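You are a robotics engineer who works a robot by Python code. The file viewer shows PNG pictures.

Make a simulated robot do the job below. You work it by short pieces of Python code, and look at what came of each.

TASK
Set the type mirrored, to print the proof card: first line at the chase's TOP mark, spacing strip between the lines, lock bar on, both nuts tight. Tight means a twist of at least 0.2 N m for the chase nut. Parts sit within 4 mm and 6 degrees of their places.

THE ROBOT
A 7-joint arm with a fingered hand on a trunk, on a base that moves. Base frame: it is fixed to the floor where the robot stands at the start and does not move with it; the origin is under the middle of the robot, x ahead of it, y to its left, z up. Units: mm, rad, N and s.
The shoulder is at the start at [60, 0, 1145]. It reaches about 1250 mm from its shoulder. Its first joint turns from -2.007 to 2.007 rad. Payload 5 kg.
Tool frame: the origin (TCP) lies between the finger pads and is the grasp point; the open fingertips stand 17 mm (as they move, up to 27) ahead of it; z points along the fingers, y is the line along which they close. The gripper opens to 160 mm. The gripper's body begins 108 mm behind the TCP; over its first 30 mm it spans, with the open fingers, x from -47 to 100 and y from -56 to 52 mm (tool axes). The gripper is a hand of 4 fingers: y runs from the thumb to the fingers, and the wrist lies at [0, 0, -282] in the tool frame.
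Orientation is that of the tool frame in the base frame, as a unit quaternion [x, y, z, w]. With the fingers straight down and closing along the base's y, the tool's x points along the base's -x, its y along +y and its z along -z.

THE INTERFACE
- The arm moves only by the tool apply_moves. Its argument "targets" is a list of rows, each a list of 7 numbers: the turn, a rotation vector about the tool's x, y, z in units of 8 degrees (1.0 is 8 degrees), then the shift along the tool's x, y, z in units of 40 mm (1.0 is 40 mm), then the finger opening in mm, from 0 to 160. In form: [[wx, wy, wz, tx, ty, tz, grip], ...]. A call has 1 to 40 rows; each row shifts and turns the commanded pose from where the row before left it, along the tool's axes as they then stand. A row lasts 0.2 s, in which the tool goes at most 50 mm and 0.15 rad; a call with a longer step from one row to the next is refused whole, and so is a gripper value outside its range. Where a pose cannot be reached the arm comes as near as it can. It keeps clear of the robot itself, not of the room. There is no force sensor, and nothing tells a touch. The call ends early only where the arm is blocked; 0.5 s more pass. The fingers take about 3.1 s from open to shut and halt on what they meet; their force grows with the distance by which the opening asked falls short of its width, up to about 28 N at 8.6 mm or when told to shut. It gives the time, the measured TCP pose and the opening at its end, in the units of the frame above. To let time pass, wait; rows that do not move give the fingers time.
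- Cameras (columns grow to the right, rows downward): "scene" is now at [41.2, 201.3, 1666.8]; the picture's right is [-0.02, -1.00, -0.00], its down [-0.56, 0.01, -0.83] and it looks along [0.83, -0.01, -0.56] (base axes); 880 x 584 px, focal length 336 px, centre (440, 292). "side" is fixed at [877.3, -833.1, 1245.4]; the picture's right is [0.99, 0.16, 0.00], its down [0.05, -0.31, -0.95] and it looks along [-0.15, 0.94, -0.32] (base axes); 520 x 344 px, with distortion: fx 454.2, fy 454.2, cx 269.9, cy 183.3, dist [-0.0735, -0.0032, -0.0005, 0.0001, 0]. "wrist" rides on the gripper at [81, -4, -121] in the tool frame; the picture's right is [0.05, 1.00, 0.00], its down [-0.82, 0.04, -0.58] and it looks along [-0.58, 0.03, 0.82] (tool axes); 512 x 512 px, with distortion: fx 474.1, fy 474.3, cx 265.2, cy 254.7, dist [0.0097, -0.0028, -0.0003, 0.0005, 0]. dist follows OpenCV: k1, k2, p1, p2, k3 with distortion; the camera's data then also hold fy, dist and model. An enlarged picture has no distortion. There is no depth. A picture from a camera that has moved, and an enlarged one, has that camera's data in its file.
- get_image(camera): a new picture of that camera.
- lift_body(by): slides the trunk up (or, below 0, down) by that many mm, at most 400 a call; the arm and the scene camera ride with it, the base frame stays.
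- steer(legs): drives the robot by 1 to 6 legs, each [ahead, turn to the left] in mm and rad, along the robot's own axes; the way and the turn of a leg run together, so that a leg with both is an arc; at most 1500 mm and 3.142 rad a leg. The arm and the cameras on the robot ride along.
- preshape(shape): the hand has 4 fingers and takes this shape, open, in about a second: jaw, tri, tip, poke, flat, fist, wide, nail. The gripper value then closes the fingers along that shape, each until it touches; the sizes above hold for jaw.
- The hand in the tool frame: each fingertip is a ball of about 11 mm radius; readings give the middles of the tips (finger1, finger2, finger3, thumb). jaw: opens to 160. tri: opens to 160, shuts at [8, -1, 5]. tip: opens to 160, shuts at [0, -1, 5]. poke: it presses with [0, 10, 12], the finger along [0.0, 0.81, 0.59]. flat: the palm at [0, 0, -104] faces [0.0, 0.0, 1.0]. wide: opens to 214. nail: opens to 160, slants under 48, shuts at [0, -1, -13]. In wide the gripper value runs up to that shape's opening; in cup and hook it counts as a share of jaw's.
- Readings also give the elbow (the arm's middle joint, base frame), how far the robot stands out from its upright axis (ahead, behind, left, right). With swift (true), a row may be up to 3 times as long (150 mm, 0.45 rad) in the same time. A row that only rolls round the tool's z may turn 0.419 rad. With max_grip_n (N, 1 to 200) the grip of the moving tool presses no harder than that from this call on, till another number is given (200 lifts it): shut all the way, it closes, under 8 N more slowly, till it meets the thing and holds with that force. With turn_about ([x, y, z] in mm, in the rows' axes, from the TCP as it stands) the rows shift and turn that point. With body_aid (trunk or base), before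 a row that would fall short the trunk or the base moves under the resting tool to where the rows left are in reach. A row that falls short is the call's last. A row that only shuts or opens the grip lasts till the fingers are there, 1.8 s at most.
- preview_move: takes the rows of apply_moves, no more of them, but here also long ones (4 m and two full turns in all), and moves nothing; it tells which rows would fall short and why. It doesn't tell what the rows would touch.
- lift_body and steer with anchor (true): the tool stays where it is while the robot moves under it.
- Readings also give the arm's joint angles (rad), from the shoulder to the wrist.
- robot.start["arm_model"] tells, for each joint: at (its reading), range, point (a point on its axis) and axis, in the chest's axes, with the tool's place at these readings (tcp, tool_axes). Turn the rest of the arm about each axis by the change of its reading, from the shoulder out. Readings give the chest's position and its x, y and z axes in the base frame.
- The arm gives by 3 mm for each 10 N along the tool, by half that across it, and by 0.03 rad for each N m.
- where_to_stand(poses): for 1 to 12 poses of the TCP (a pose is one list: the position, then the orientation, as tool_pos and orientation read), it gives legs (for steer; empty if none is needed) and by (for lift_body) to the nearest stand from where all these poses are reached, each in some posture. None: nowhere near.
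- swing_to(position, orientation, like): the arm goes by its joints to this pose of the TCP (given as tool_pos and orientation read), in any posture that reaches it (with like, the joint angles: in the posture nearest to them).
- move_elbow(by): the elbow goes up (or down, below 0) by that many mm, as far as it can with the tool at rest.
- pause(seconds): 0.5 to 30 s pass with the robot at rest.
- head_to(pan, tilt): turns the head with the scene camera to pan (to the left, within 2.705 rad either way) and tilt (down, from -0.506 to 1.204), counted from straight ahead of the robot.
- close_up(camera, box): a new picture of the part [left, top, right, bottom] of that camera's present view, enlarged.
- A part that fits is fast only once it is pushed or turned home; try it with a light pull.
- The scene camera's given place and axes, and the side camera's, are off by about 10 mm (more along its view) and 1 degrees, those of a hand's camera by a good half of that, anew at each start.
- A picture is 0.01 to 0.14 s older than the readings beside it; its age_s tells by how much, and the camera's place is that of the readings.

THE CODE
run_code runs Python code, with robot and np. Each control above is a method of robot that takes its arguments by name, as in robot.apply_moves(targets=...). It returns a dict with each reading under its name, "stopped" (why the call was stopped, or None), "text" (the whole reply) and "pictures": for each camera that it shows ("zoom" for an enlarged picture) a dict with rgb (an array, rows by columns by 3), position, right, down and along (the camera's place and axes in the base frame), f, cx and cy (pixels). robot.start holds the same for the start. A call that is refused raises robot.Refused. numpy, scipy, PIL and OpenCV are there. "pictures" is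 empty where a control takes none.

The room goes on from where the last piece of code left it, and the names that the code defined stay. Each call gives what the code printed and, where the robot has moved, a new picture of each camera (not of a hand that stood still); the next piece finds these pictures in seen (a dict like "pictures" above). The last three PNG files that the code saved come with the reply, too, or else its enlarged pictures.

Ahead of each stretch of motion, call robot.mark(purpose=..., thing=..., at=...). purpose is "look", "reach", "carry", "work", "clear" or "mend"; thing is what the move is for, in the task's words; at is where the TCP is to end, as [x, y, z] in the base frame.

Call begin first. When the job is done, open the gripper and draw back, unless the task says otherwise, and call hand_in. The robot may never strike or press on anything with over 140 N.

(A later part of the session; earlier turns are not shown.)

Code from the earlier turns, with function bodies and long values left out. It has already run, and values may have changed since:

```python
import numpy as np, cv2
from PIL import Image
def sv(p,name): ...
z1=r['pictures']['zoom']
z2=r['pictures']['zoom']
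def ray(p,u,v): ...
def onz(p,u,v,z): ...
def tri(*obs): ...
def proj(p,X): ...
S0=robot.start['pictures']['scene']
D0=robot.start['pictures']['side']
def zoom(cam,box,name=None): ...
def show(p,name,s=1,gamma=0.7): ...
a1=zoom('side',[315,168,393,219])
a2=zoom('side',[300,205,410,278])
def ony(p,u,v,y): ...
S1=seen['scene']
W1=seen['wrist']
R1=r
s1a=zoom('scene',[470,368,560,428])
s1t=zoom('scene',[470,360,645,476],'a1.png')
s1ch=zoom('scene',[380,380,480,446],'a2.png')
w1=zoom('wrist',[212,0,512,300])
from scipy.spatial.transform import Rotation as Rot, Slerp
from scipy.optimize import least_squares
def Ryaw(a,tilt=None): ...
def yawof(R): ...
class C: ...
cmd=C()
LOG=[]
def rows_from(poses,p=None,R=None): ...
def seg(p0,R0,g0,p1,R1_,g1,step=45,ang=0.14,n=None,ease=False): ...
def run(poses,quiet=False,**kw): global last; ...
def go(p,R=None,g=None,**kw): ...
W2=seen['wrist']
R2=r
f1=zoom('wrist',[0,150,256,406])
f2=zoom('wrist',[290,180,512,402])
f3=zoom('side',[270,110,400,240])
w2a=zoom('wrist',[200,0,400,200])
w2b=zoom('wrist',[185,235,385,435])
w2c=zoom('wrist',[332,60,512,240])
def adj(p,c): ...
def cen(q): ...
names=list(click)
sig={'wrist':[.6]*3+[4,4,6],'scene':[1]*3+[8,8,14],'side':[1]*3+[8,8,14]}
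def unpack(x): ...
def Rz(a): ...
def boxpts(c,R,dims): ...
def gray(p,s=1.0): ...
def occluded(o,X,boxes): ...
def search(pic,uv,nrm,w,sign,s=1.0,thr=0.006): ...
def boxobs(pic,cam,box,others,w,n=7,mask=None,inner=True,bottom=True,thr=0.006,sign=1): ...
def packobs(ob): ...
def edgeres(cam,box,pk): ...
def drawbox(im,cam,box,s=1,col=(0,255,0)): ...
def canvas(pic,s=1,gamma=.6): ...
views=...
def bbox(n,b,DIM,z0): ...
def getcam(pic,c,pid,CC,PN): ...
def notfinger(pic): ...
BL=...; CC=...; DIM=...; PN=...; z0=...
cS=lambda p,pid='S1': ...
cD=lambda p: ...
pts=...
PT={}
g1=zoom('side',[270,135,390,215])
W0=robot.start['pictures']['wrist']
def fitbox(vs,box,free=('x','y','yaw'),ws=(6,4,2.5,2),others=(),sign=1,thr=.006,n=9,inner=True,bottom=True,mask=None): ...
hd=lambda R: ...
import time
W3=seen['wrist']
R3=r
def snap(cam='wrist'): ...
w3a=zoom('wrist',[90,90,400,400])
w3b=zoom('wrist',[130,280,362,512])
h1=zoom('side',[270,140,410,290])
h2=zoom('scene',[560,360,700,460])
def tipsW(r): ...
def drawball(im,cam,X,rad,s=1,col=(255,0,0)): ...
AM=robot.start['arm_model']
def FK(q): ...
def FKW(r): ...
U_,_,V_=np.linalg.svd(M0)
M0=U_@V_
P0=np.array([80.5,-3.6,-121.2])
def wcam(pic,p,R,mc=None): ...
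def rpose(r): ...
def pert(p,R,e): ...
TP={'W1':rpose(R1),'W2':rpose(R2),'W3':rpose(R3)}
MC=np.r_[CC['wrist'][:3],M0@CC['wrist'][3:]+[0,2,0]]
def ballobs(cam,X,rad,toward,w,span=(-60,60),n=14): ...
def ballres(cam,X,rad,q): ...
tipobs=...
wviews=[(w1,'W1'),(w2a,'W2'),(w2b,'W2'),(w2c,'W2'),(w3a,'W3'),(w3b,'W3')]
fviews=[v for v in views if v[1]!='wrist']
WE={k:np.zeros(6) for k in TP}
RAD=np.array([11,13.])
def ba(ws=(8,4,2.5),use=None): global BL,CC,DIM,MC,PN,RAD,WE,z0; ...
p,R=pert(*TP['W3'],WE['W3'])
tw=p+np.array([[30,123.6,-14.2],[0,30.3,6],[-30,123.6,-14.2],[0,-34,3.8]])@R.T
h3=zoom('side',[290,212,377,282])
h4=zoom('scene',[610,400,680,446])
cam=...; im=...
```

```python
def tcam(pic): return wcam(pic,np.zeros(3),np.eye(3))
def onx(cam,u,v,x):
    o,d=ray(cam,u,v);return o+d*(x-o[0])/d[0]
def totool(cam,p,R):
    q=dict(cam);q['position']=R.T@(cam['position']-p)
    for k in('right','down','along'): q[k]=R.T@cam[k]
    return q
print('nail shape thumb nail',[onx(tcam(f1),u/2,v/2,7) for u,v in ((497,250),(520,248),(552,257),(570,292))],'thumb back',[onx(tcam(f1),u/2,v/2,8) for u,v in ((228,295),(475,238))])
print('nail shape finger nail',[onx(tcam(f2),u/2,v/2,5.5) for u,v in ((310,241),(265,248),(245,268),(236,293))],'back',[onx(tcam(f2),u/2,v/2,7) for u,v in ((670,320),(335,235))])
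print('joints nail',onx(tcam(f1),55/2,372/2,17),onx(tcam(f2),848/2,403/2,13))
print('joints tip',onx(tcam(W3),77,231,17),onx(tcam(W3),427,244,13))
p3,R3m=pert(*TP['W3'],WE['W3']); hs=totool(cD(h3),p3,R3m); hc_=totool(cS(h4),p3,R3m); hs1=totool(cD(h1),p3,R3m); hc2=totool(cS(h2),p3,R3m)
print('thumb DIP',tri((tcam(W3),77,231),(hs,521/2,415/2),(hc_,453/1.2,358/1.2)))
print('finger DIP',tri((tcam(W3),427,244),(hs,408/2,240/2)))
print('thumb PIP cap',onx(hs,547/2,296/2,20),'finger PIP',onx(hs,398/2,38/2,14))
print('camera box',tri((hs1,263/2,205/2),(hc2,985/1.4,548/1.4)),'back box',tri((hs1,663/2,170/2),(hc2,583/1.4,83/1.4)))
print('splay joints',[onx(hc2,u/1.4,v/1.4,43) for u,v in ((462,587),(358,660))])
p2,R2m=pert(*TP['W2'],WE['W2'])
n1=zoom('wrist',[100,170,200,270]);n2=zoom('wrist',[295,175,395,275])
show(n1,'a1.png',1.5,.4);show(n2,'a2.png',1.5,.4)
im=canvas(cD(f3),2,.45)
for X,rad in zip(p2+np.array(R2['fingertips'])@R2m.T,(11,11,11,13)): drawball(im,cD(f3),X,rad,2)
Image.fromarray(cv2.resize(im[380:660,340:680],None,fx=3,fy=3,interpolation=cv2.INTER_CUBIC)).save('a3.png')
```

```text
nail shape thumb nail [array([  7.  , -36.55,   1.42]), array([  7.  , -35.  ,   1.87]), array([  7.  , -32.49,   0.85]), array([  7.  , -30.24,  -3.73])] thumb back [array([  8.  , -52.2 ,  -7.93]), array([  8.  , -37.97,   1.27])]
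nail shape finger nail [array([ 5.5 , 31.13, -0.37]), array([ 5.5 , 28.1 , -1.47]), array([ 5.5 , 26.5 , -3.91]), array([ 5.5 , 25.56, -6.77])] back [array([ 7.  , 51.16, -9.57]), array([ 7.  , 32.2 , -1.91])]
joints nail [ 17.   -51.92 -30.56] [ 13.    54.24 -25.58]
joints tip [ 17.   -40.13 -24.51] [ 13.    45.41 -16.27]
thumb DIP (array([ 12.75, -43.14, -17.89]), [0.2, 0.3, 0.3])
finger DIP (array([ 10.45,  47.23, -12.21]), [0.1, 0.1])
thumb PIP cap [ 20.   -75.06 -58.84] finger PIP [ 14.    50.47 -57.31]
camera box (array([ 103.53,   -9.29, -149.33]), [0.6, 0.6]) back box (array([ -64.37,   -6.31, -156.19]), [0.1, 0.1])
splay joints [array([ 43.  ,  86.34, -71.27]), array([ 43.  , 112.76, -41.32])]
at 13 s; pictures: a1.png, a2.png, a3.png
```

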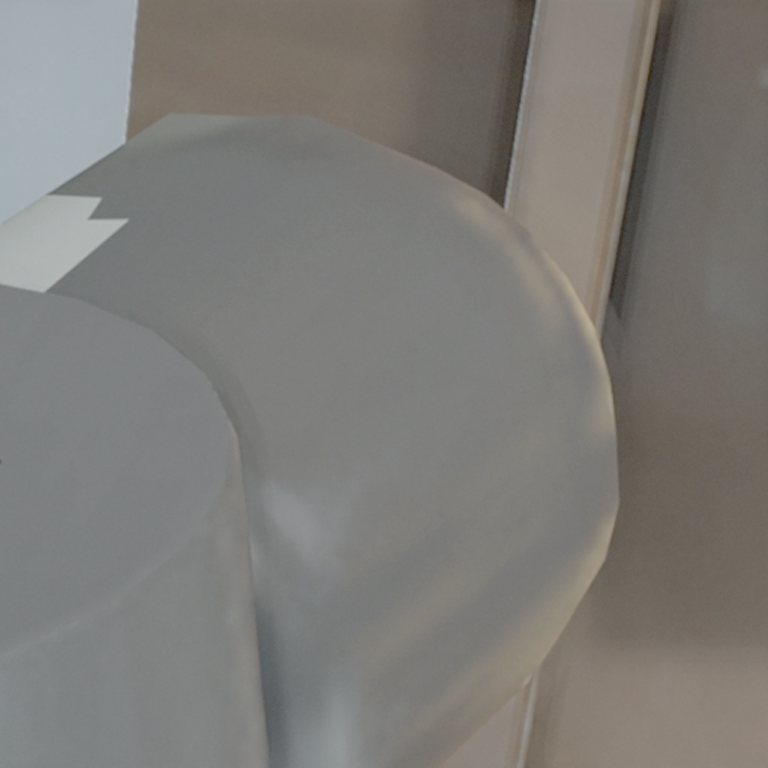

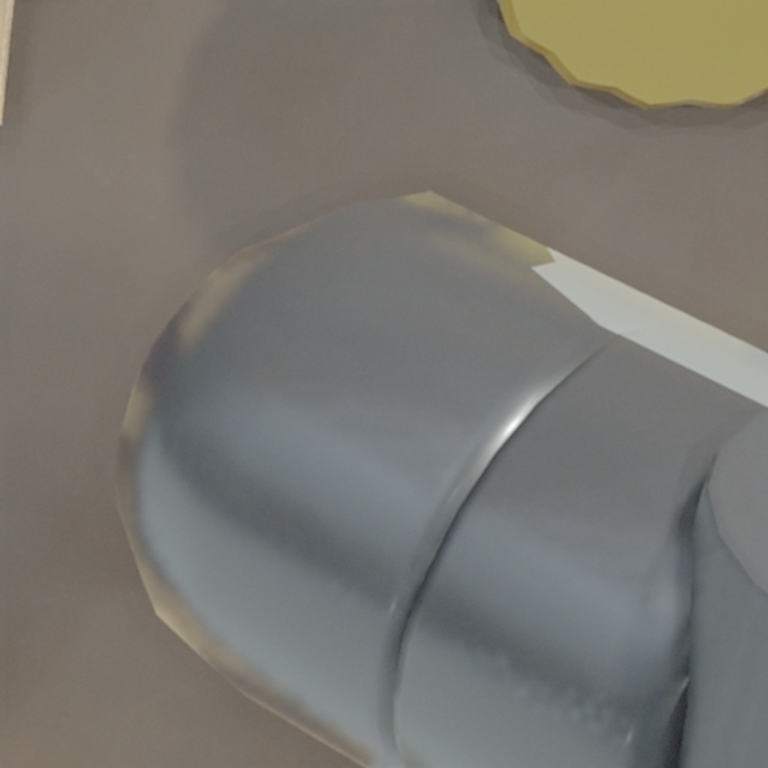

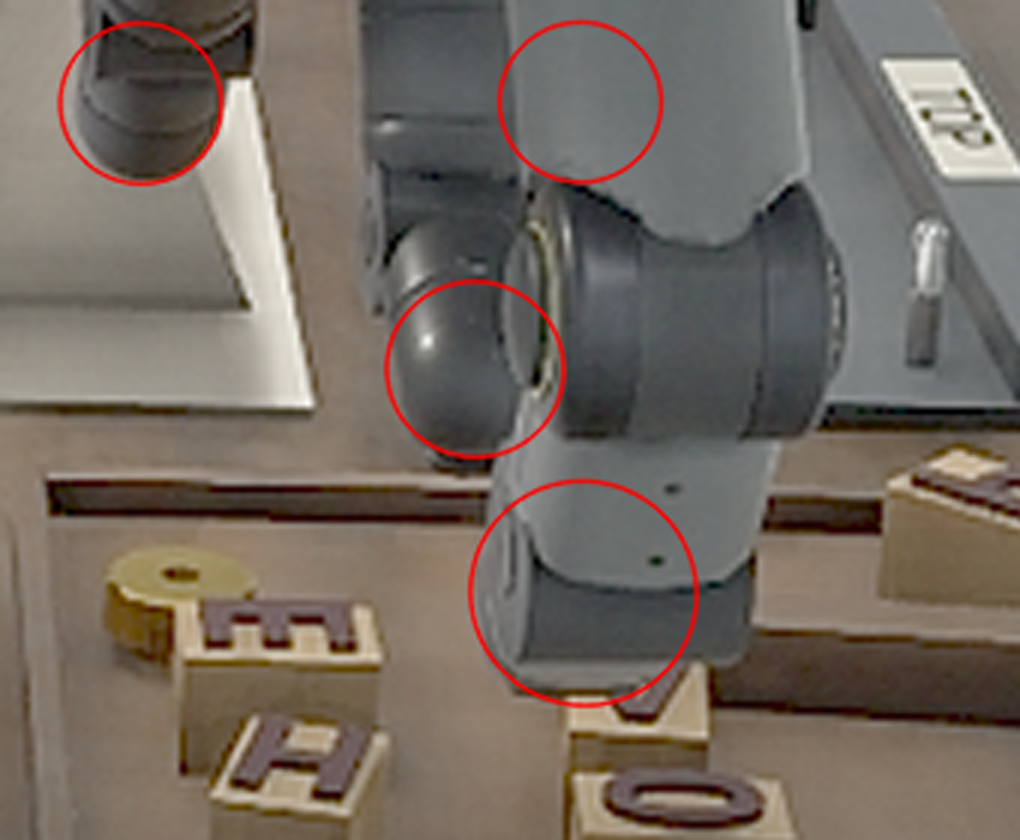

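```python
print('thumb PIP',tri((hs,547/2,296/2),(hc_,603/1.2,238/1.2)))
k1=zoom('scene',[305,350,365,390]);show(k1,'a1.png',1,.7)
k2=zoom('side',[350,120,440,180]);show(k2,'a2.png',2,.7)
cW0=wcam(W0,*rpose(robot.start));cW1f=wcam(W1,*pert(*TP['W1'],WE['W1']));cW2f=wcam(W2,*pert(*TP['W2'],WE['W2']));cW3f=wcam(W3,*pert(*TP['W3'],WE['W3']))
S0c=cS(S0,'S0')
print('skirt top/frame',tri((cW0,383/2,461/2),(cW1f,93/2,198/2)))
for h in (60,70,80,90,100):
    print(h,[onz(cW0,u/2,v/2,h)[:2] for u,v in ((400,460),(760,442))],[onz(cW1f,u/2,v/2,h)[:2] for u,v in ((100,198),(400,212))])
print('skirt foot',[onz(cW0,u/2,v/2,0)[:2] for u,v in ((400,433),(750,413))],[onz(cW1f,u/2,v/2,0)[:2] for u,v in ((115,176),(400,189))])
for uv in [(250,286),(380,290),(490,294)]: print('table edge',onz(cW1f,*uv,751.5))
im=canvas(S0,1,.6)[300:380,230:310];Image.fromarray(cv2.resize(im,None,fx=10,fy=10,interpolation=cv2.INTER_CUBIC)).save('a3.png')
```

```text
thumb PIP (array([ 14.51, -59.41, -51.06]), [0.3, 0.3])
skirt top/frame (array([1202.51, -482.15,   60.14]), [0.6, 0.6])
60 [array([1200.05, -458.67]), array([1140.  ,   41.31])] [array([1200.64, -473.56]), array([1156.16, -122.68])]
70 [array([1193.62, -457.44]), array([1134.11,   38.11])] [array([1196.8 , -469.68]), array([1152.72, -121.9 ])]
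80 [array([1187.2 , -456.21]), array([1128.22,   34.92])] [array([1192.97, -465.8 ]), array([1149.27, -121.13])]
90 [array([1180.78, -454.98]), array([1122.32,   31.73])] [array([1189.13, -461.92]), array([1145.83, -120.35])]
100 [array([1174.35, -453.74]), array([1116.43,   28.53])] [array([1185.29, -458.03]), array([1142.39, -119.57])]
skirt foot [array([1192.04, -465.2 ]), array([1128.22,   36.41])] [array([1192.82, -476.34]), array([1148.29, -129.99])]
table edge [1122.71    9.76  751.5 ]
table edge [1102.34  164.4   751.5 ]
table edge [1085.83  296.88  751.5 ]
at 13 s; pictures: a1.png, a2.png, a3.png
```

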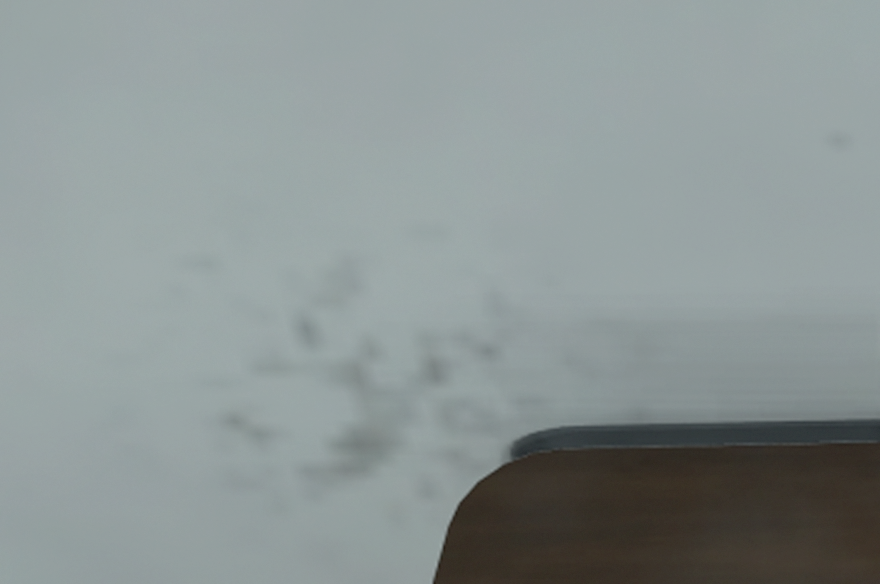

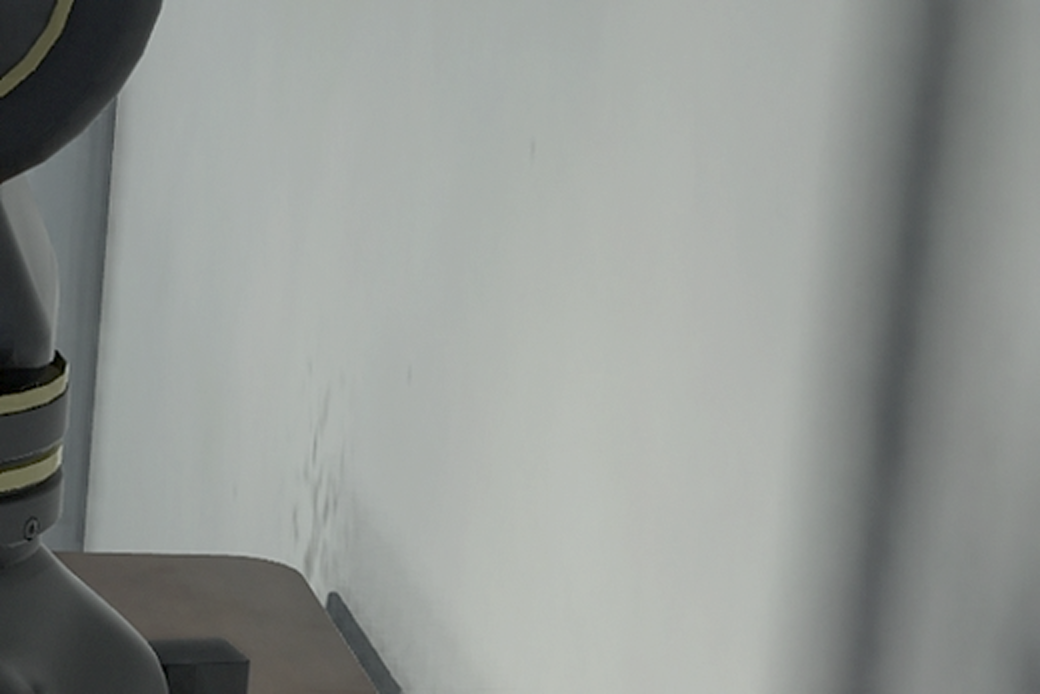

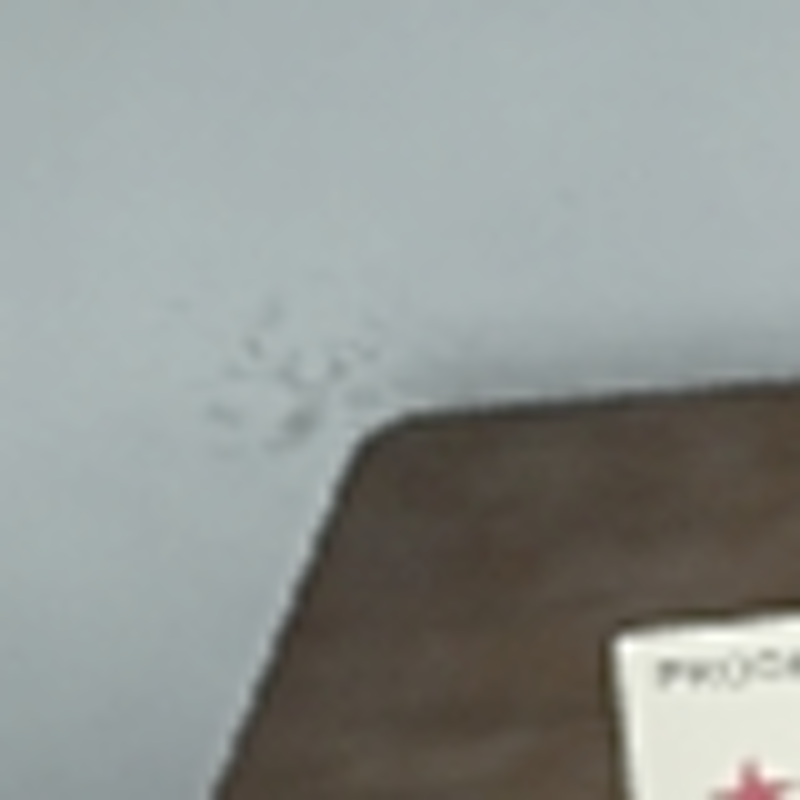

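```python
print('wall specks',tri((cS(k1),838,140),(cD(k2),409/2,375/2)),tri((cS(k1),306,330),(cD(k2),316/2,440/2)))
WV={pid:(lambda pic,pid=pid: wcam(pic,*pert(*TP[pid],WE[pid]))) for pid in TP}
A=cS(s1ch);Bq=cD(a1);T=cS(s1t);Q=cD(a2);cW1=WV['W1'](w1)
for k,(u,v) in pts.items():
    X,e=tri((A,*u),(Bq,v[0]/2,v[1]/2)); PT[k]=X; print(k,X,e)
NUT=[tri((T,653,417),(Q,214/2,547/2),(cW1,190,117),(WV['W2'](w2a),823/2,489/2),(WV['W3'](w3a),989/2,234/2)),tri((T,206,444),(Q,119/2,116/2))];print(NUT)
print('rim inner corner near R',tri((WV['W2'](w2a),103/2,46/2),(cW1,79/2,88/2),(cW3f,211,24)),'outer',tri((WV['W2'](w2a),38/2,37/2),(cW1,52/2,84/2),(cW3f,194,20)))
print('rim inner corner far R',tri((WV['W2'](w2b),31/2,678/2),(cW1,72/2,932/2),(T,621,100)))
print('tray outer',tri((T,627,94),(cW1,51/2,943/2)),tri((T,38,107),(Q,921/2,73/2)),onz(T,97,491,763),onz(T,821,473,763))
allb=[bbox(n,BL[n],DIM,z0) for n in names]
vs=[cS(s1t),cS(s1a),cS(z1,'S0'),cD(a2)]
strip,e=fitbox(vs,([970.5,284,z0],Rz(1.5),[177,14,15]),free=('x','y','yaw','L','W','H'),others=allb,sign=0,thr=.004);print(strip[0],hd(strip[1]),strip[2],e)
bar,e=fitbox(vs+[cW1],([994.4,167,z0],Rz(101.7),[77.6,31.2,15]),free=('x','y','yaw','L','W','H'),others=allb,sign=0,bottom=False);print(bar[0],hd(bar[1]),bar[2],e)
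Z2=cS(z2,'S0');D0c=cD(D0)
print('card',tri((Z2,638,174),(A,807,400)),tri((Z2,138,223),(cS(S1),377,427.5)),tri((Z2,666,300),(D0c,321,205.5)),tri((Z2,663,477),(cD(g1),102/2,620/2)))
print('card support',[ony(cD(g1),u/2,v/2,520) for u,v in ((407,568),(160,562),(330,300))])
for n in names: print(n,BL[n])
```

```text
wall specks (array([1044.18,  761.21,  837.57]), [0.3, 0.3]) (array([1027.62,  890.07,  780.38]), [0.7, 0.7])
top far R [986.88 425.39 767.9 ] [0.0, 0.0]
top near R [966.08 422.38 767.84] [0.5, 0.5]
inner L top [931.61 634.12 767.78] [0.2, 0.2]
inner L floor [931.87 634.24 757.08] [0.2, 0.2]
floor R [966.32 421.97 756.74] [0.2, 0.2]
near wall R in [887.08 409.79 767.92] [0.0, 0.0]
top far L [952.27 649.02 767.51] [0.3, 0.3]
stud1 top [949.4  440.08 784.09] [0.3, 0.3]
stud1 base [949.09 439.55 756.11] [0.6, 0.6]
stud2 top [898.33 431.38 783.77] [0.6, 0.6]
stud2 base [897.72 431.12 756.07] [0.6, 0.6]
[(array([862.63,  33.23, 768.6 ]), [0.1, 0.1, 0.2, 0.0, 0.1]), (array([822.69, 284.46, 768.38]), [0.1, 0.1])]
rim inner corner near R (array([843.24, -45.9 , 763.75]), [0.1, 0.3, 0.3]) outer (array([844.58, -52.17, 760.12]), [0.2, 0.5, 0.3])
rim inner corner far R (array([1097.08,  -13.83,  763.87]), [0.7, 0.6, 0.5])
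tray outer (array([1102.92,  -19.54,  764.26]), [0.0, 0.0]) (array([1055.07,  376.97,  762.23]), [0.1, 0.1]) [793.31 344.64 763.  ] [841.51 -51.63 763.  ]
[970.85 284.33 755.05] 1.5110793480638163 [178.97  13.68  14.91] (176, 0.31)
[994.44 167.22 755.05] 101.72482074105605 [77.75 31.26 14.96] (246, 0.28)
card (array([805.97, 400.07, 885.27]), [0.1, 0.1]) (array([778.61, 640.39, 882.38]), [0.4, 0.4]) (array([837.61, 404.3 , 756.36]), [1.1, 1.1]) (array([725.48, 390.47, 750.79]), [0.5, 0.5])
card support [array([821.26, 520.  , 728.14]), array([729.56, 520.  , 723.93]), array([788.98, 520.  , 829.49])]
T [1021.55  336.25  -59.64]
P1 [958.88 329.37 -35.1 ]
I [1043.55  196.46 -116.12]
R [1060.64  132.53 -132.3 ]
A1 [1052.2    85.63  -75.39]
B [1068.12   41.36 -152.72]
P2 [1011.1    56.46  194.03]
D [961.42  61.18 194.07]
S1 [1014.86   -1.12 -102.25]
Y1 [934.83   5.32 117.93]
S2 [888.54 -12.84 108.64]
H1 [870.4   99.81  28.35]
Y2 [ 861.76  146.26 -149.49]
H2 [847.82 193.51  81.59]
E [841.04 245.69   6.87]
A2 [899.01 231.64 -88.77]
O [906.43 189.28   4.73]
N [914.43 125.71   8.97]
at 13 s; pictures: none, as the robot has not moved
```

```python
ZF=756.2; WH=11.7
def chain(a,b,ra,rb=None,d=5):
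    a=np.array(a,float);b=np.array(b,float);rb=ra if rb is None else rb;n=max(2,int(np.linalg.norm(b-a)/d)+1)
    return [[*(a+(b-a)*s),ra+(rb-ra)*s] for s in np.linspace(0,1,n)]
def gridbox(lo,hi,r,d=14):
    ax=[np.linspace(l+r,h-r,max(2,int((h-l-2*r)/d)+2)) for l,h in zip(lo,hi)]
    G=np.stack(np.meshgrid(*ax,indexing='ij'),-1).reshape(-1,3);return [[*g,r] for g in G]
BODY={'palm':gridbox([-48,-57,-170],[48,53,-100],18,20),'back':gridbox([-67,-22,-162],[-40,22,-122],4,20),'cam':gridbox([60,-22,-153],[106,16,-110],5,20),
 'wrist':chain([0,0,-170],[0,0,-240],36,d=15)+[[0,0,-282,62]],
 'splay':sum([chain([s*30,124,-14.5],[s*30,112,-41],11)+chain([s*30,112,-41],[s*30,86,-71],12)+chain([s*30,86,-71],[s*30,45,-105],13) for s in (1,-1)],[])}
def handmodel(g):
    f=np.array([0,11+g/2,6.]);t=np.array([0,-13-g/2,4.]);k=(g-41)*.4
    H=dict(BODY)
    H['finger']=chain(f,f+[0,17,-18.2],11,d=3)+chain(f+[0,17,-18.2],[0,58+k,-48],11.5)+chain([0,58+k,-48],[0,35,-105],12)+chain(f+[-4,-1.5,11.7],f+[4,-1.5,11.7],.5,d=4)
    H['thumb']=chain(t,t+[0,-9,-21.7],13,d=3)+chain(t+[0,-9,-21.7],[0,-59.4-k,-51],13.5)+chain([-4,-59.4-k,-51],[4,-59.4-k,-51],15.5)+chain([0,-59.4-k,-51],[0,-40,-105],15)+chain(t+[-5.5,-2,14.5],t+[5.5,-2,14.5],.5,d=4)
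    return {k:np.array(v) for k,v in H.items()}
def sdbox(X,box):
    c,R,d=box;L=(X-c)@R-[0,0,d[2]/2];q=np.abs(L)-np.array(d)/2
    return np.linalg.norm(np.maximum(q,0),axis=1)+np.minimum(q.max(1),0)
def sdcyl(X,c,r,h):
    q=np.stack([np.linalg.norm(X[:,:2]-c[:2],axis=1)-r,np.abs(X[:,2]-c[2]-h/2)-h/2],1)
    return np.linalg.norm(np.maximum(q,0),axis=1)+np.minimum(q.max(1),0)
def barbox(a,b,w,z,h):
    a=np.array(a,float);b=np.array(b,float);d=b-a
    return (np.array([*(a+b)/2,z]),Rz(np.degrees(np.arctan2(d[1],d[0]))),np.array([np.linalg.norm(d),w,h]))
# chase frame: origin at the inner corner TOP wall / left wall, u toward TOP, v to the left
CH=np.array([931.7,634.2,9.25]); CD=dict(W=79.9,L=214.8)
def cw(u,v,h=0): return np.array([CH[0],CH[1],ZF])+Rz(CH[2])@np.array([u,v,h])
def wc(X): return Rz(CH[2]).T@(np.asarray(X)-[CH[0],CH[1],ZF])
def cbox(u0,u1,v0,v1,h0,h1): return (cw((u0+u1)/2,(v0+v1)/2,h0),Rz(CH[2]),np.array([abs(u1-u0),abs(v1-v0),h1-h0]))
def chaseboxes():
    W,L=CD['W'],CD['L']
    return {'cTOP':cbox(0,22,-L,11.5,0,WH),'cLEFT':cbox(-W,0,0,11.5,0,WH),'cNEAR':cbox(-W-11.5,-W,-L,11.5,0,WH),'cFLOOR':cbox(-W-11.5,22,-L,11.5,-5,0)}
print(wc(PT['stud1 top']),wc(PT['stud2 top']),wc(PT['near wall R in']),wc(PT['top far R']),wc(PT['top far L']))
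STUD=[np.array([-14.,-194.4]),np.array([-65.9,-194.4])]
PARTS={n:(np.array([BL[n][0],BL[n][1],z0]),Rz(BL[n][2]),np.array([32,33.2 if n[0]=='S' else 22,20.2])) for n in names}
PARTS['strip']=strip;PARTS['bar']=bar
NUTS={'nut1':np.array([862.6,33.2,z0]),'nut2':np.array([822.7,284.5,z0])}
tc=[(841.1,-48.7),(1099.9,-16.2),(1052.8,374.2),(795.5,342.4)]
FIX={f'rim{i}':barbox(tc[i],tc[(i+1)%4],5.2,751,12.8) for i in range(4)}
FIX['tray']=(np.array([947,163,751.]),Rz(7.1),np.array([260,393,4.05]))
ca=np.array([806,400,885.]);cb=np.array([778.6,640.4,885]);cf=np.array([728,391,753.])
ex=(ca-cf);ey=(cb-ca);ey/=np.linalg.norm(ey);ex-=ey*(ex@ey);Lc=np.linalg.norm(ex);ex/=Lc
FIX['card']=((ca+cb)/2-ex*Lc/2-np.cross(ex,ey)*2,np.stack([ex,ey,np.cross(ex,ey)],1),np.array([Lc+2,244,4]))
FIX['cardbase']=barbox((781.5,397),(754,638),115,751,6)
FIX['cardprop']=barbox((795,420),(772,620),50,751,100)
def clearance(p,R,g,skip=(),held=None,top=3,only=None):
    H=handmodel(g) if only is None else only
    if held is not None:
        H=dict(H);c,Rb,d=held;G=np.array([[x,y,z] for x in np.linspace(-d[0]/2,d[0]/2,max(3,int(d[0]/10))) for y in np.linspace(-d[1]/2,d[1]/2,3) for z in (0,d[2]/2)])
        H['held']=np.c_[c+G@Rb.T,np.zeros(len(G))]
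    keys=list(H);S=np.concatenate([H[k] for k in keys]);lab=np.concatenate([[i]*len(H[k]) for i,k in enumerate(keys)]);X=p+S[:,:3]@R.T;rad=S[:,3];out=[]
    def add(n,d):
        d=d-rad;i=d.argmin();out.append((round(float(d[i]),1),keys[lab[i]],n))
    for n,b in PARTS.items():
        if n not in skip: add(n,sdbox(X,b) if n in('strip','bar') else np.minimum(sdbox(X,b),sdbox(X,(b[0],b[1],b[2]+[-6,-4,1.5]))))
    for n,b in list(FIX.items())+list(chaseboxes().items()):
        if n not in skip: add(n,sdbox(X,b))
    for n,c in NUTS.items():
        if n not in skip: add(n,sdcyl(X,c,13.2,13.5))
    for i,s in enumerate(STUD):
        if f'stud{i+1}' not in skip: add(f'stud{i+1}',sdcyl(X,cw(*s),3,29))
    add('WALL',(1141-.1275*X[:,1]-X[:,0])*.992);add('table',X[:,2]-751)
    return sorted(out)[:top]
def Rtool(yaw,pitch=0,roll=0):
    """pitch>0 leans the hand toward its camera side; roll>0 raises the fingers' side"""
    return Ryaw(yaw)@Rot.from_euler('y',-pitch,degrees=True).as_matrix()@Rot.from_euler('x',-roll,degrees=True).as_matrix()
def grasp(n,kind,h,pitch=0,roll=0,flip=False,off=(0,0),box=None):
    """h: height of the pinch's middle (tool z=5) over the part's foot"""
    c,Rb,d=PARTS[n] if box is None else box;yaw=hd(Rb)+(0 if kind=='b' else -90)+(180 if flip else 0);R=Rtool(yaw,pitch,roll);R0=Ryaw(yaw)
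    return c+[0,0,h]-R@[0,0,5]+R0@[off[0],off[1],0],R
print(Rtool(0,10,0)[:,2],Rtool(0,0,5)[:,1])
gone=[]
for n,kind,h,pit,rol,fl in [('S2','b',23,0,0,0),('Y1','b',21,0,2,0),('P2','a',17.5,0,2,0),('P1','b',21,0,2,0),('A1','a',17.5,0,1,0),('H2','b',21,0,2,0),('S1','b',23,0,0,0),('strip','a',16,0,2,0),
   ('B','a',17.5,10,2,0),('I','a',17.5,10,2,0),('R','a',17.5,10,2,0),('T','a',17.5,0,1,0),('H1','a',17.5,0,2,0),('D','a',17.5,0,2,0),('A2','a',21,0,2,0),('Y2','b',22,0,2,0),('bar','b',16,0,2,0)]:
    p,R=grasp(n,kind,h,pit,rol,fl);w=PARTS[n][2][0 if kind=='b' else 1];gone.append(n)
    print(n,kind,round(yawof(R)),clearance(p,R,w+6,skip=gone+['tray','table'],top=5))
```

```text
[ -13.73 -194.44   27.89] [ -65.54 -194.82   27.57] [ -80.11 -214.32   11.72] [  20.9  -214.97   11.7 ] [22.69 11.32 11.31]
[ 0.   -0.17 -0.98] [1.   0.   0.09]
S2 b 109 [(0.2, 'thumb', 'rim0'), (2.8, 'finger', 'nut1'), (9.8, 'splay', 'H1'), (13.0, 'thumb', 'table'), (20.6, 'splay', 'N')]
Y1 b 118 [(2.3, 'thumb', 'rim0'), (9.9, 'thumb', 'table'), (12.1, 'splay', 'N'), (12.5, 'splay', 'H1'), (20.5, 'finger', 'D')]
P2 a 104 [(0.2, 'thumb', 'S1'), (6.5, 'thumb', 'table'), (15.5, 'splay', 'bar'), (15.9, 'splay', 'I'), (20.1, 'finger', 'D')]
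P1 b -35 [(2.0, 'thumb', 'rim2'), (9.9, 'thumb', 'table'), (10.1, 'finger', 'strip'), (16.7, 'splay', 'WALL'), (19.7, 'splay', 'I')]
A1 a -165 [(-2.1, 'thumb', 'rim1'), (6.5, 'thumb', 'WALL'), (7.0, 'thumb', 'table'), (16.1, 'thumb', 'R'), (18.7, 'splay', 'D')]
H2 b 82 [(-1.6, 'thumb', 'Y2'), (-0.7, 'finger', 'E'), (9.9, 'thumb', 'table'), (13.7, 'thumb', 'rim3'), (24.7, 'finger', 'A2')]
S1 b -102 [(1.0, 'finger', 'rim0'), (13.0, 'thumb', 'table'), (17.4, 'thumb', 'B'), (19.4, 'cam', 'WALL'), (35.6, 'thumb', 'D')]
strip a -88 [(5.2, 'thumb', 'table'), (13.9, 'splay', 'bar'), (21.9, 'splay', 'N'), (23.5, 'splay', 'O'), (25.1, 'cam', 'WALL')]
B a 118 [(2.4, 'thumb', 'rim1'), (5.8, 'thumb', 'table'), (10.0, 'splay', 'bar'), (18.3, 'back', 'WALL'), (20.6, 'thumb', 'rim0')]
I a 154 [(-2.8, 'thumb', 'rim1'), (5.1, 'finger', 'bar'), (5.8, 'thumb', 'table'), (6.1, 'splay', 'A2'), (12.5, 'thumb', 'WALL')]
R a 138 [(-4.1, 'thumb', 'rim1'), (5.8, 'thumb', 'table'), (10.5, 'palm', 'WALL'), (13.2, 'finger', 'bar'), (17.9, 'splay', 'O')]
T a -150 [(-0.6, 'thumb', 'rim1'), (7.0, 'thumb', 'table'), (7.8, 'palm', 'WALL'), (9.5, 'thumb', 'rim2'), (16.8, 'splay', 'A2')]
H1 a -62 [(-8.0, 'thumb', 'Y2'), (6.5, 'thumb', 'table'), (21.8, 'thumb', 'rim3'), (22.7, 'finger', 'nut1'), (25.0, 'splay', 'rim0')]
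D a 104 [(6.5, 'thumb', 'table'), (9.6, 'splay', 'O'), (18.3, 'finger', 'N'), (18.5, 'splay', 'bar'), (28.0, 'splay', 'Y2')]
A2 a -179 [(2.6, 'finger', 'E'), (10.0, 'thumb', 'table'), (18.0, 'thumb', 'O'), (34.2, 'splay', 'rim3'), (40.1, 'thumb', 'bar')]
Y2 b -149 [(1.6, 'thumb', 'O'), (7.6, 'finger', 'rim3'), (10.9, 'thumb', 'table'), (16.5, 'thumb', 'N'), (67.4, 'thumb', 'E')]
bar b 102 [(4.1, 'thumb', 'table'), (53.6, 'finger', 'O'), (55.6, 'back', 'WALL'), (57.1, 'splay', 'rim1'), (60.7, 'thumb', 'N')]
at 13 s; pictures: none, as the robot has not moved
```

```python
def locate(pics,p,R,boxes,occl=(),ws=(10,5,2.5,2),sp=2.,sr=.25,mask=True,signs=None,n=7,thr=.006):
    """true tool pose from wrist pictures of known boxes"""
    e=np.zeros(6);mks=[notfinger(pic) if mask is True else (mask(pic) if mask else None) for pic in pics]
    for w in ws:
        OB=[]
        for pic,mk in zip(pics,mks):
            cam=wcam(pic,*pert(p,R,e))
            for k,b in boxes.items():
                ob=boxobs(pic,cam,b,[v for kk,v in boxes.items() if kk!=k]+list(occl),w,n=n,mask=mk,sign=1 if signs is None else signs.get(k,1),thr=thr)
                if len(ob)>2: OB.append((pic,b,packobs(ob)))
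        def res(x):
            cs={id(pic):wcam(pic,*pert(p,R,x)) for pic in pics}
            return np.concatenate([edgeres(cs[id(pic)],b,pk) for pic,b,pk in OB]+[x/np.array([sr]*3+[sp]*3)*2])
        s=least_squares(res,e,loss='soft_l1',f_scale=.7);e=s.x
    return e,(len(s.fun),round(float(np.median(np.abs(s.fun))),2))
def sortboxes(skip=()): return {n:(b[0],b[1],np.array([31.9,33.2 if n[0]=='S' else 21.95,20.3])) for n,b in PARTS.items() if n in names and n not in skip}
ERR=np.zeros(6)
def tocmd(p,R):  # command that brings the true tool to p,R
    return p-ERR[3:],Rot.from_rotvec(-np.radians(ERR[:3])).as_matrix()@R
def path(*wps,step=45,ang=.14):
    out=[];p,R,g=cmd.p,cmd.R,cmd.g
    for w in wps:
        q,Q=tocmd(np.array(w[0],float),w[1]);k=w[3] if len(w)>3 else {}
        out+=seg(p,R,g,q,Q,w[2],**{'step':step,'ang':ang,**k});p,R,g=q,Q,w[2]
    return out
def up(p,d): return np.array(p)+[0,0,d]
ERR,q=locate([w3a,w3b],cmd.p,cmd.R,sortboxes());print(ERR,q)
p,R=grasp('S2','b',23.2,off=(-1,0.5));print(p,clearance(p,R,39,skip=['S2','tray','table']))
robot.mark(purpose='reach',thing='star sort',at=[float(v) for v in p])
r=run(path((up(p,14),R,39,dict(n=2)),(p,R,39,dict(n=2))))
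print(r['fingertips'])
g1_=zoom('wrist',[120,130,380,390]);g2_=zoom('side',[300,235,375,295]);show(g2_,'a2.png',2,.45)
e,q=locate([g1_],cmd.p,cmd.R,sortboxes());print(e,q)
cam=wcam(g1_,*pert(cmd.p,cmd.R,e));im=canvas(cam,2,.45)
for b in sortboxes().values(): drawbox(im,cam,b,2)
Image.fromarray(im).save('a1.png')
```

```text
[ 0.07 -0.05 -0.21  0.13 -0.32  0.43] (444, 0.36)
[889.33 -12.05 783.25] [(0.4, 'thumb', 'rim0'), (2.5, 'finger', 'nut1'), (10.0, 'splay', 'H1')]
t 14.5 pos [888.9, -10.5, 782.9] dp [-0.3   1.23  0.08] dr [ 0.18 -0.03 -0.09] grip 38.1 q [0.768, 0.822, 0.307, 1.909, -0.492, 0.485, -1.899] stopped None
[[29.8, 124.5, -14.5], [0.0, 30.3, 7.0], [-30.0, 124.6, -15.2], [0.1, -31.7, 3.6]]
[ 0.12 -0.06 -0.06 -1.02  0.41  0.95] (107, 0.35)
at 14 s; pictures: scene, wrist, side, a2.png, a1.png
```

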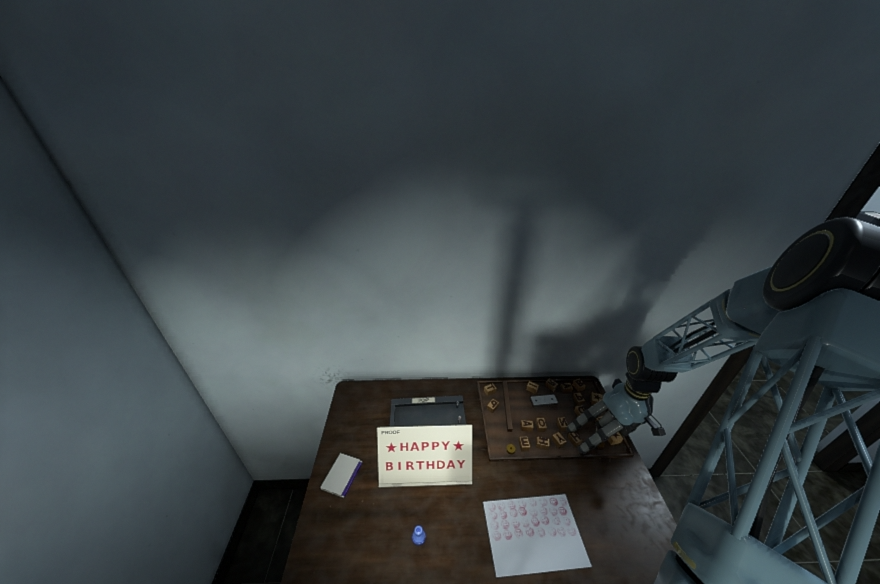

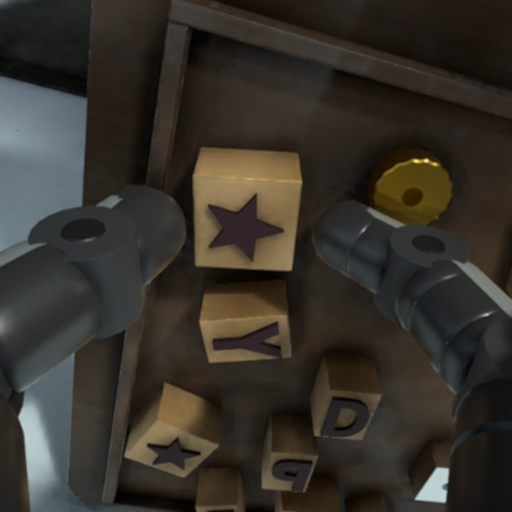

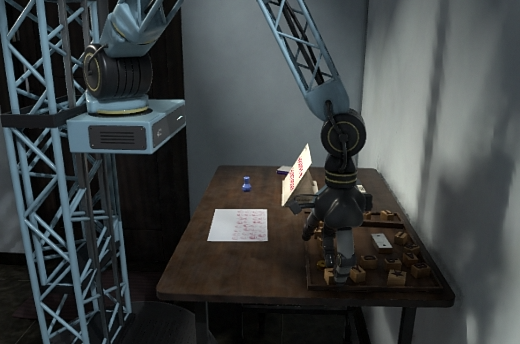

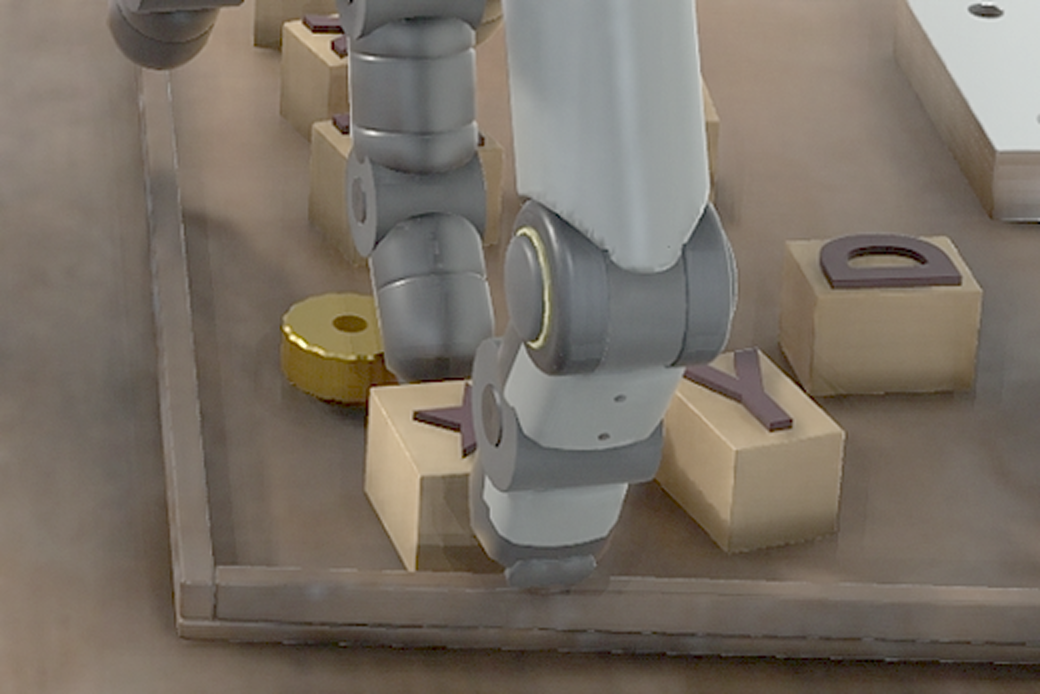

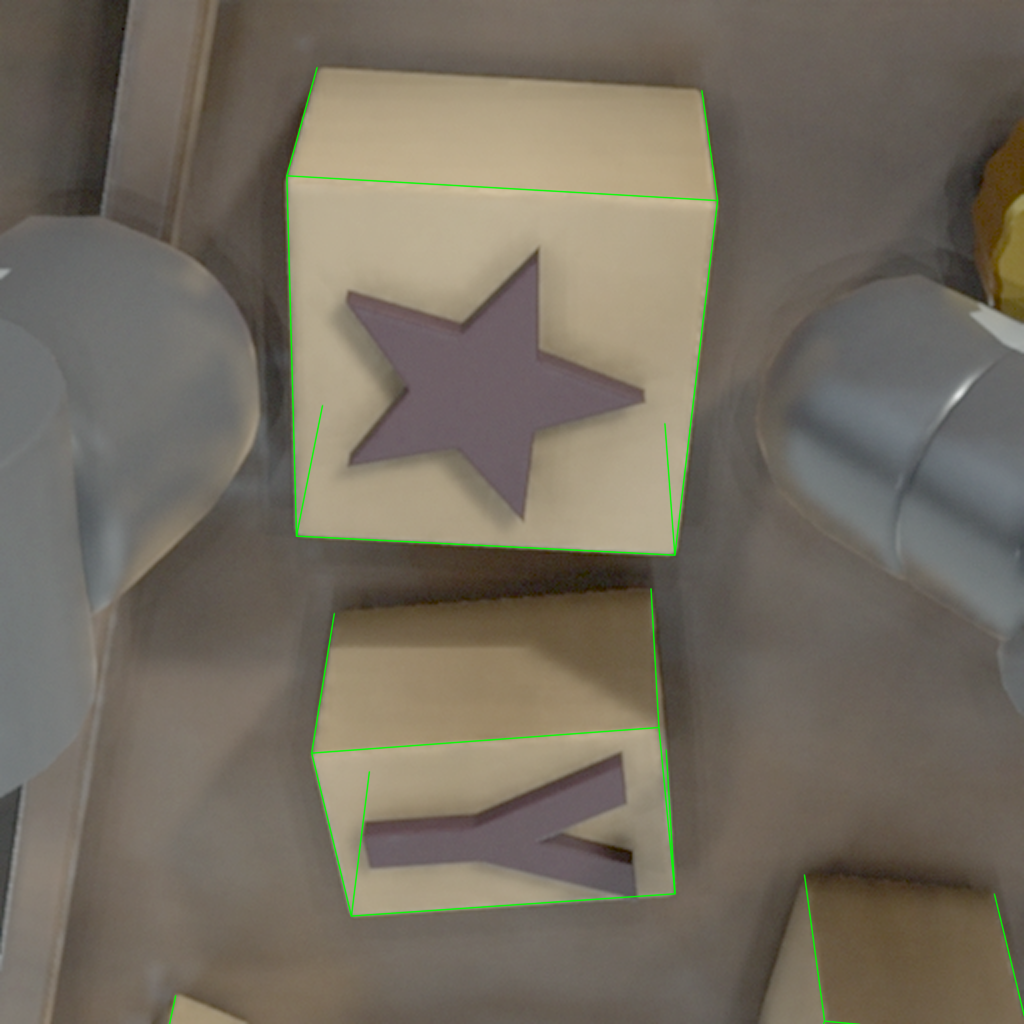

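```python
ERR=e.copy()
def inhand(pic,guess,dims,ws=(14,8,4,2.5,2)):
    """pose of the held box in the tool frame; guess=(foot centre,R) in the tool frame"""
    cam=tcam(pic);mk=notfinger(pic);c,R=guess;d=np.array(dims,float);top=c+R@[0,0,d[2]];x=np.zeros(6)
    def mkb(x):
        Rn=Rot.from_rotvec(np.radians(x[:3])).as_matrix()@R
        return (top+x[3:]-Rn@[0,0,d[2]],Rn,d)
    for w in ws:
        pk=packobs(boxobs(pic,cam,mkb(x),[],w,n=11,mask=mk,thr=.005))
        s=least_squares(lambda x:np.r_[edgeres(cam,mkb(x),pk),x*.15],x,loss='soft_l1',f_scale=.7);x=s.x
    return mkb(x),x,(len(s.fun),round(float(np.median(np.abs(s.fun))),2))
def rel(box,p,R): return (R.T@(box[0]-p),R.T@box[1])
def truepose(): return pert(cmd.p,cmd.R,ERR)
p,R=grasp('S2','b',23.0,off=(-1,0.5))
G=rel(PARTS['S2'],p,R)
r=run(path((p,R,39,dict(n=1)),(p,R,0,dict(n=1))),max_grip_n=8);print(r['fingertips'])
ha=zoom('wrist',[160,110,340,290]);print(inhand(ha,G,sortboxes()['S2'][2])[1:])
robot.mark(purpose='carry',thing='star sort',at=[float(v) for v in cw(-17,-18,30)])
r=run(path((up(p,14),R,0,dict(n=2))));print(r['fingertips'])
for i in range(3):
    hb=zoom('wrist',[160,110,340,290]);HB,x,q=inhand(hb,G,sortboxes()['S2'][2]);print(x,q)
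    time.sleep(.7)
im=canvas(hb,2,.5);drawbox(im,tcam(hb),HB,2);Image.fromarray(im).save('a1.png')
g2_=zoom('side',[300,235,375,295]);show(g2_,'a2.png',2,.45)
```

```text
t 16.0 pos [891.2, -12.7, 783.1] dp [ 0.85 -0.24  1.  ] dr [ 0.14 -0.18 -0.06] grip 28.6 q [0.768, 0.826, 0.307, 1.904, -0.492, 0.487, -1.899] stopped None
[[30.0, 113.1, -6.1], [0.8, 23.2, 5.4], [-30.0, 112.7, -5.7], [0.2, -27.4, 3.8]]
(array([-0.16, -0.14,  0.07,  0.23, -0.13, -0.34]), (72, 0.39))
t 16.9 pos [890.6, -13.2, 794.9] dp [ 0.25 -0.74 -1.2 ] dr [ 0.12 -0.06  0.06] grip 28.1 q [0.775, 0.805, 0.319, 1.908, -0.483, 0.506, -1.904] stopped None
[[29.6, 95.2, 4.1], [0.8, 23.2, 5.4], [-29.9, 96.1, 3.9], [0.2, -27.4, 3.8]]
[-0.59 -0.14  0.02  0.2  -0.15 -0.08] (72, 0.45)
[-0.61 -0.14  0.02  0.19 -0.15 -0.08] (72, 0.45)
[-0.58 -0.14  0.04  0.19 -0.15 -0.07] (72, 0.45)
at 17 s; pictures: scene, wrist, side, a1.png, a2.png
```

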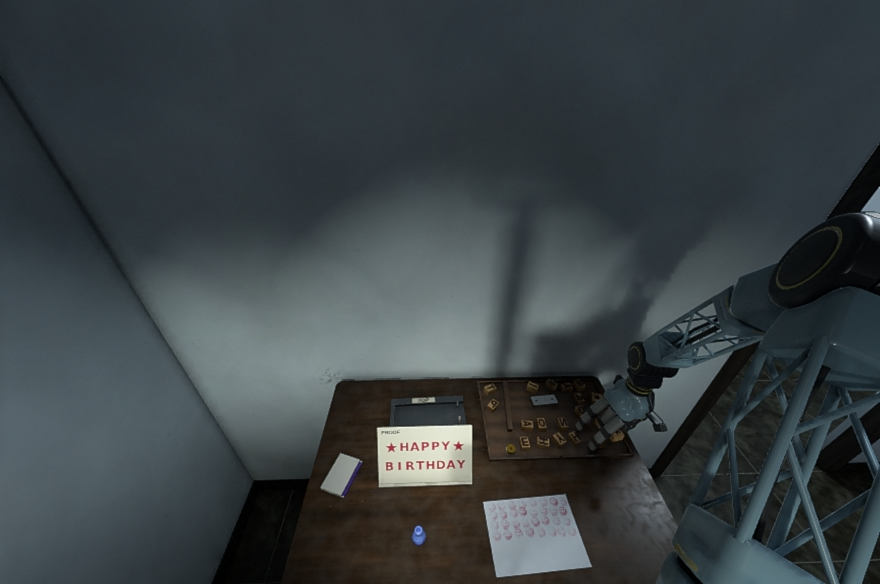

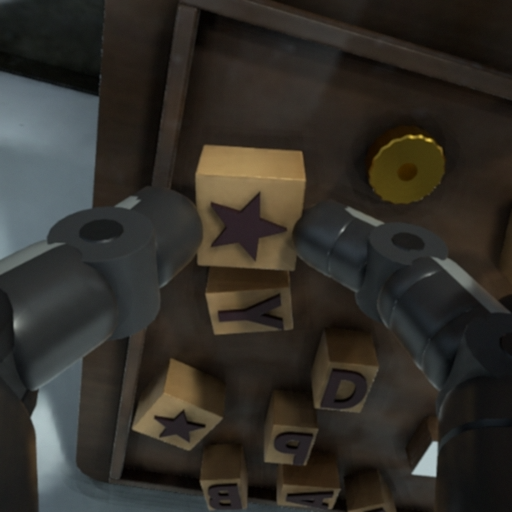

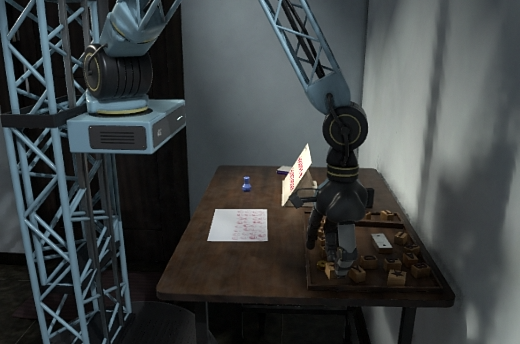

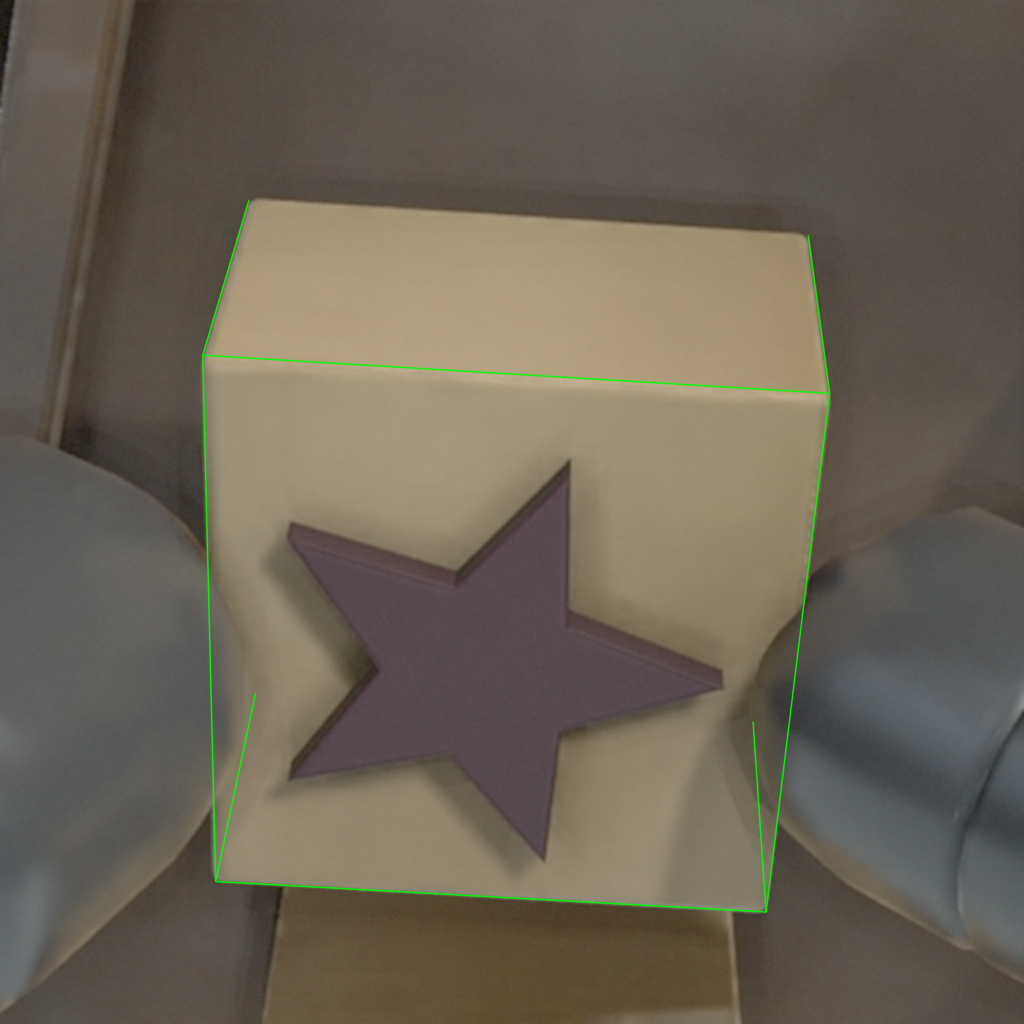

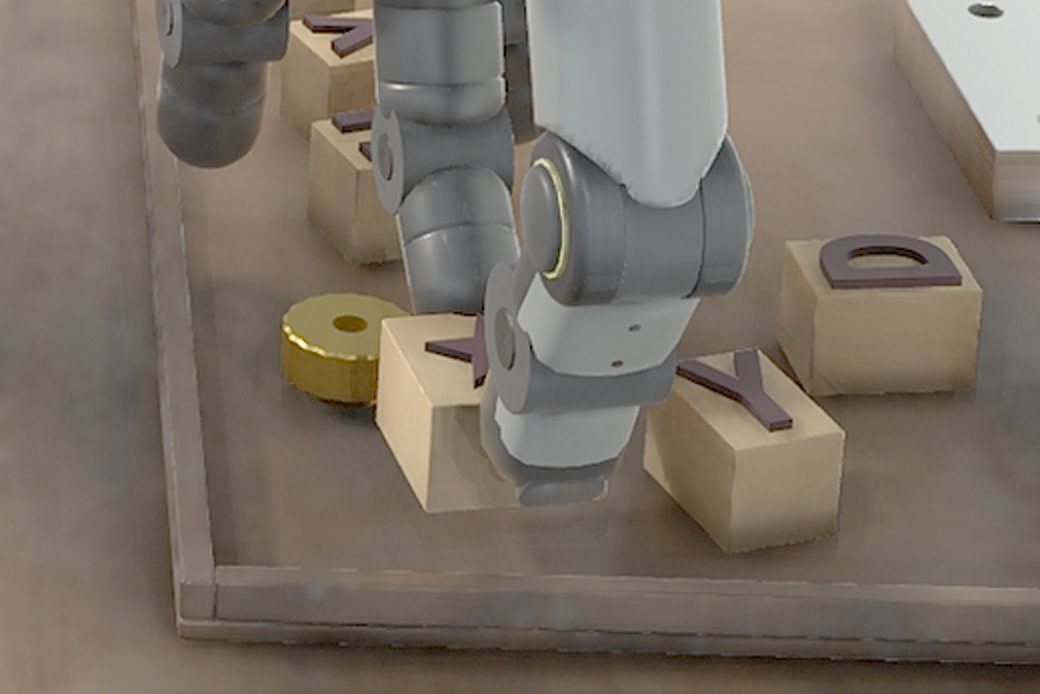

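```python
def tipsnow():
    r=robot.preview_move(targets=[[0,0,0,0,0,0,cmd.g]]);X=np.array(r['fingertips at the last pose, as now bent (base frame)'],float)
    return (X-cmd.p)@cmd.R
print(tipsnow())
h2=zoom('scene',[520,370,680,476]);im=canvas(h2,1.3,.5)
for b in sortboxes().values(): drawbox(im,cS(h2),b,1.3)
Image.fromarray(im).save('a1.png')
g2_=zoom('side',[280,170,400,290]);show(g2_,'a2.png',2,.45)
```

```text
[[ 29.47  94.93   4.  ]
 [  0.07  22.69   6.06]
 [-30.94  95.6    3.89]
 [ -0.01 -26.96   4.14]]
at 17 s; pictures: scene, wrist, side, a1.png, a2.png
```

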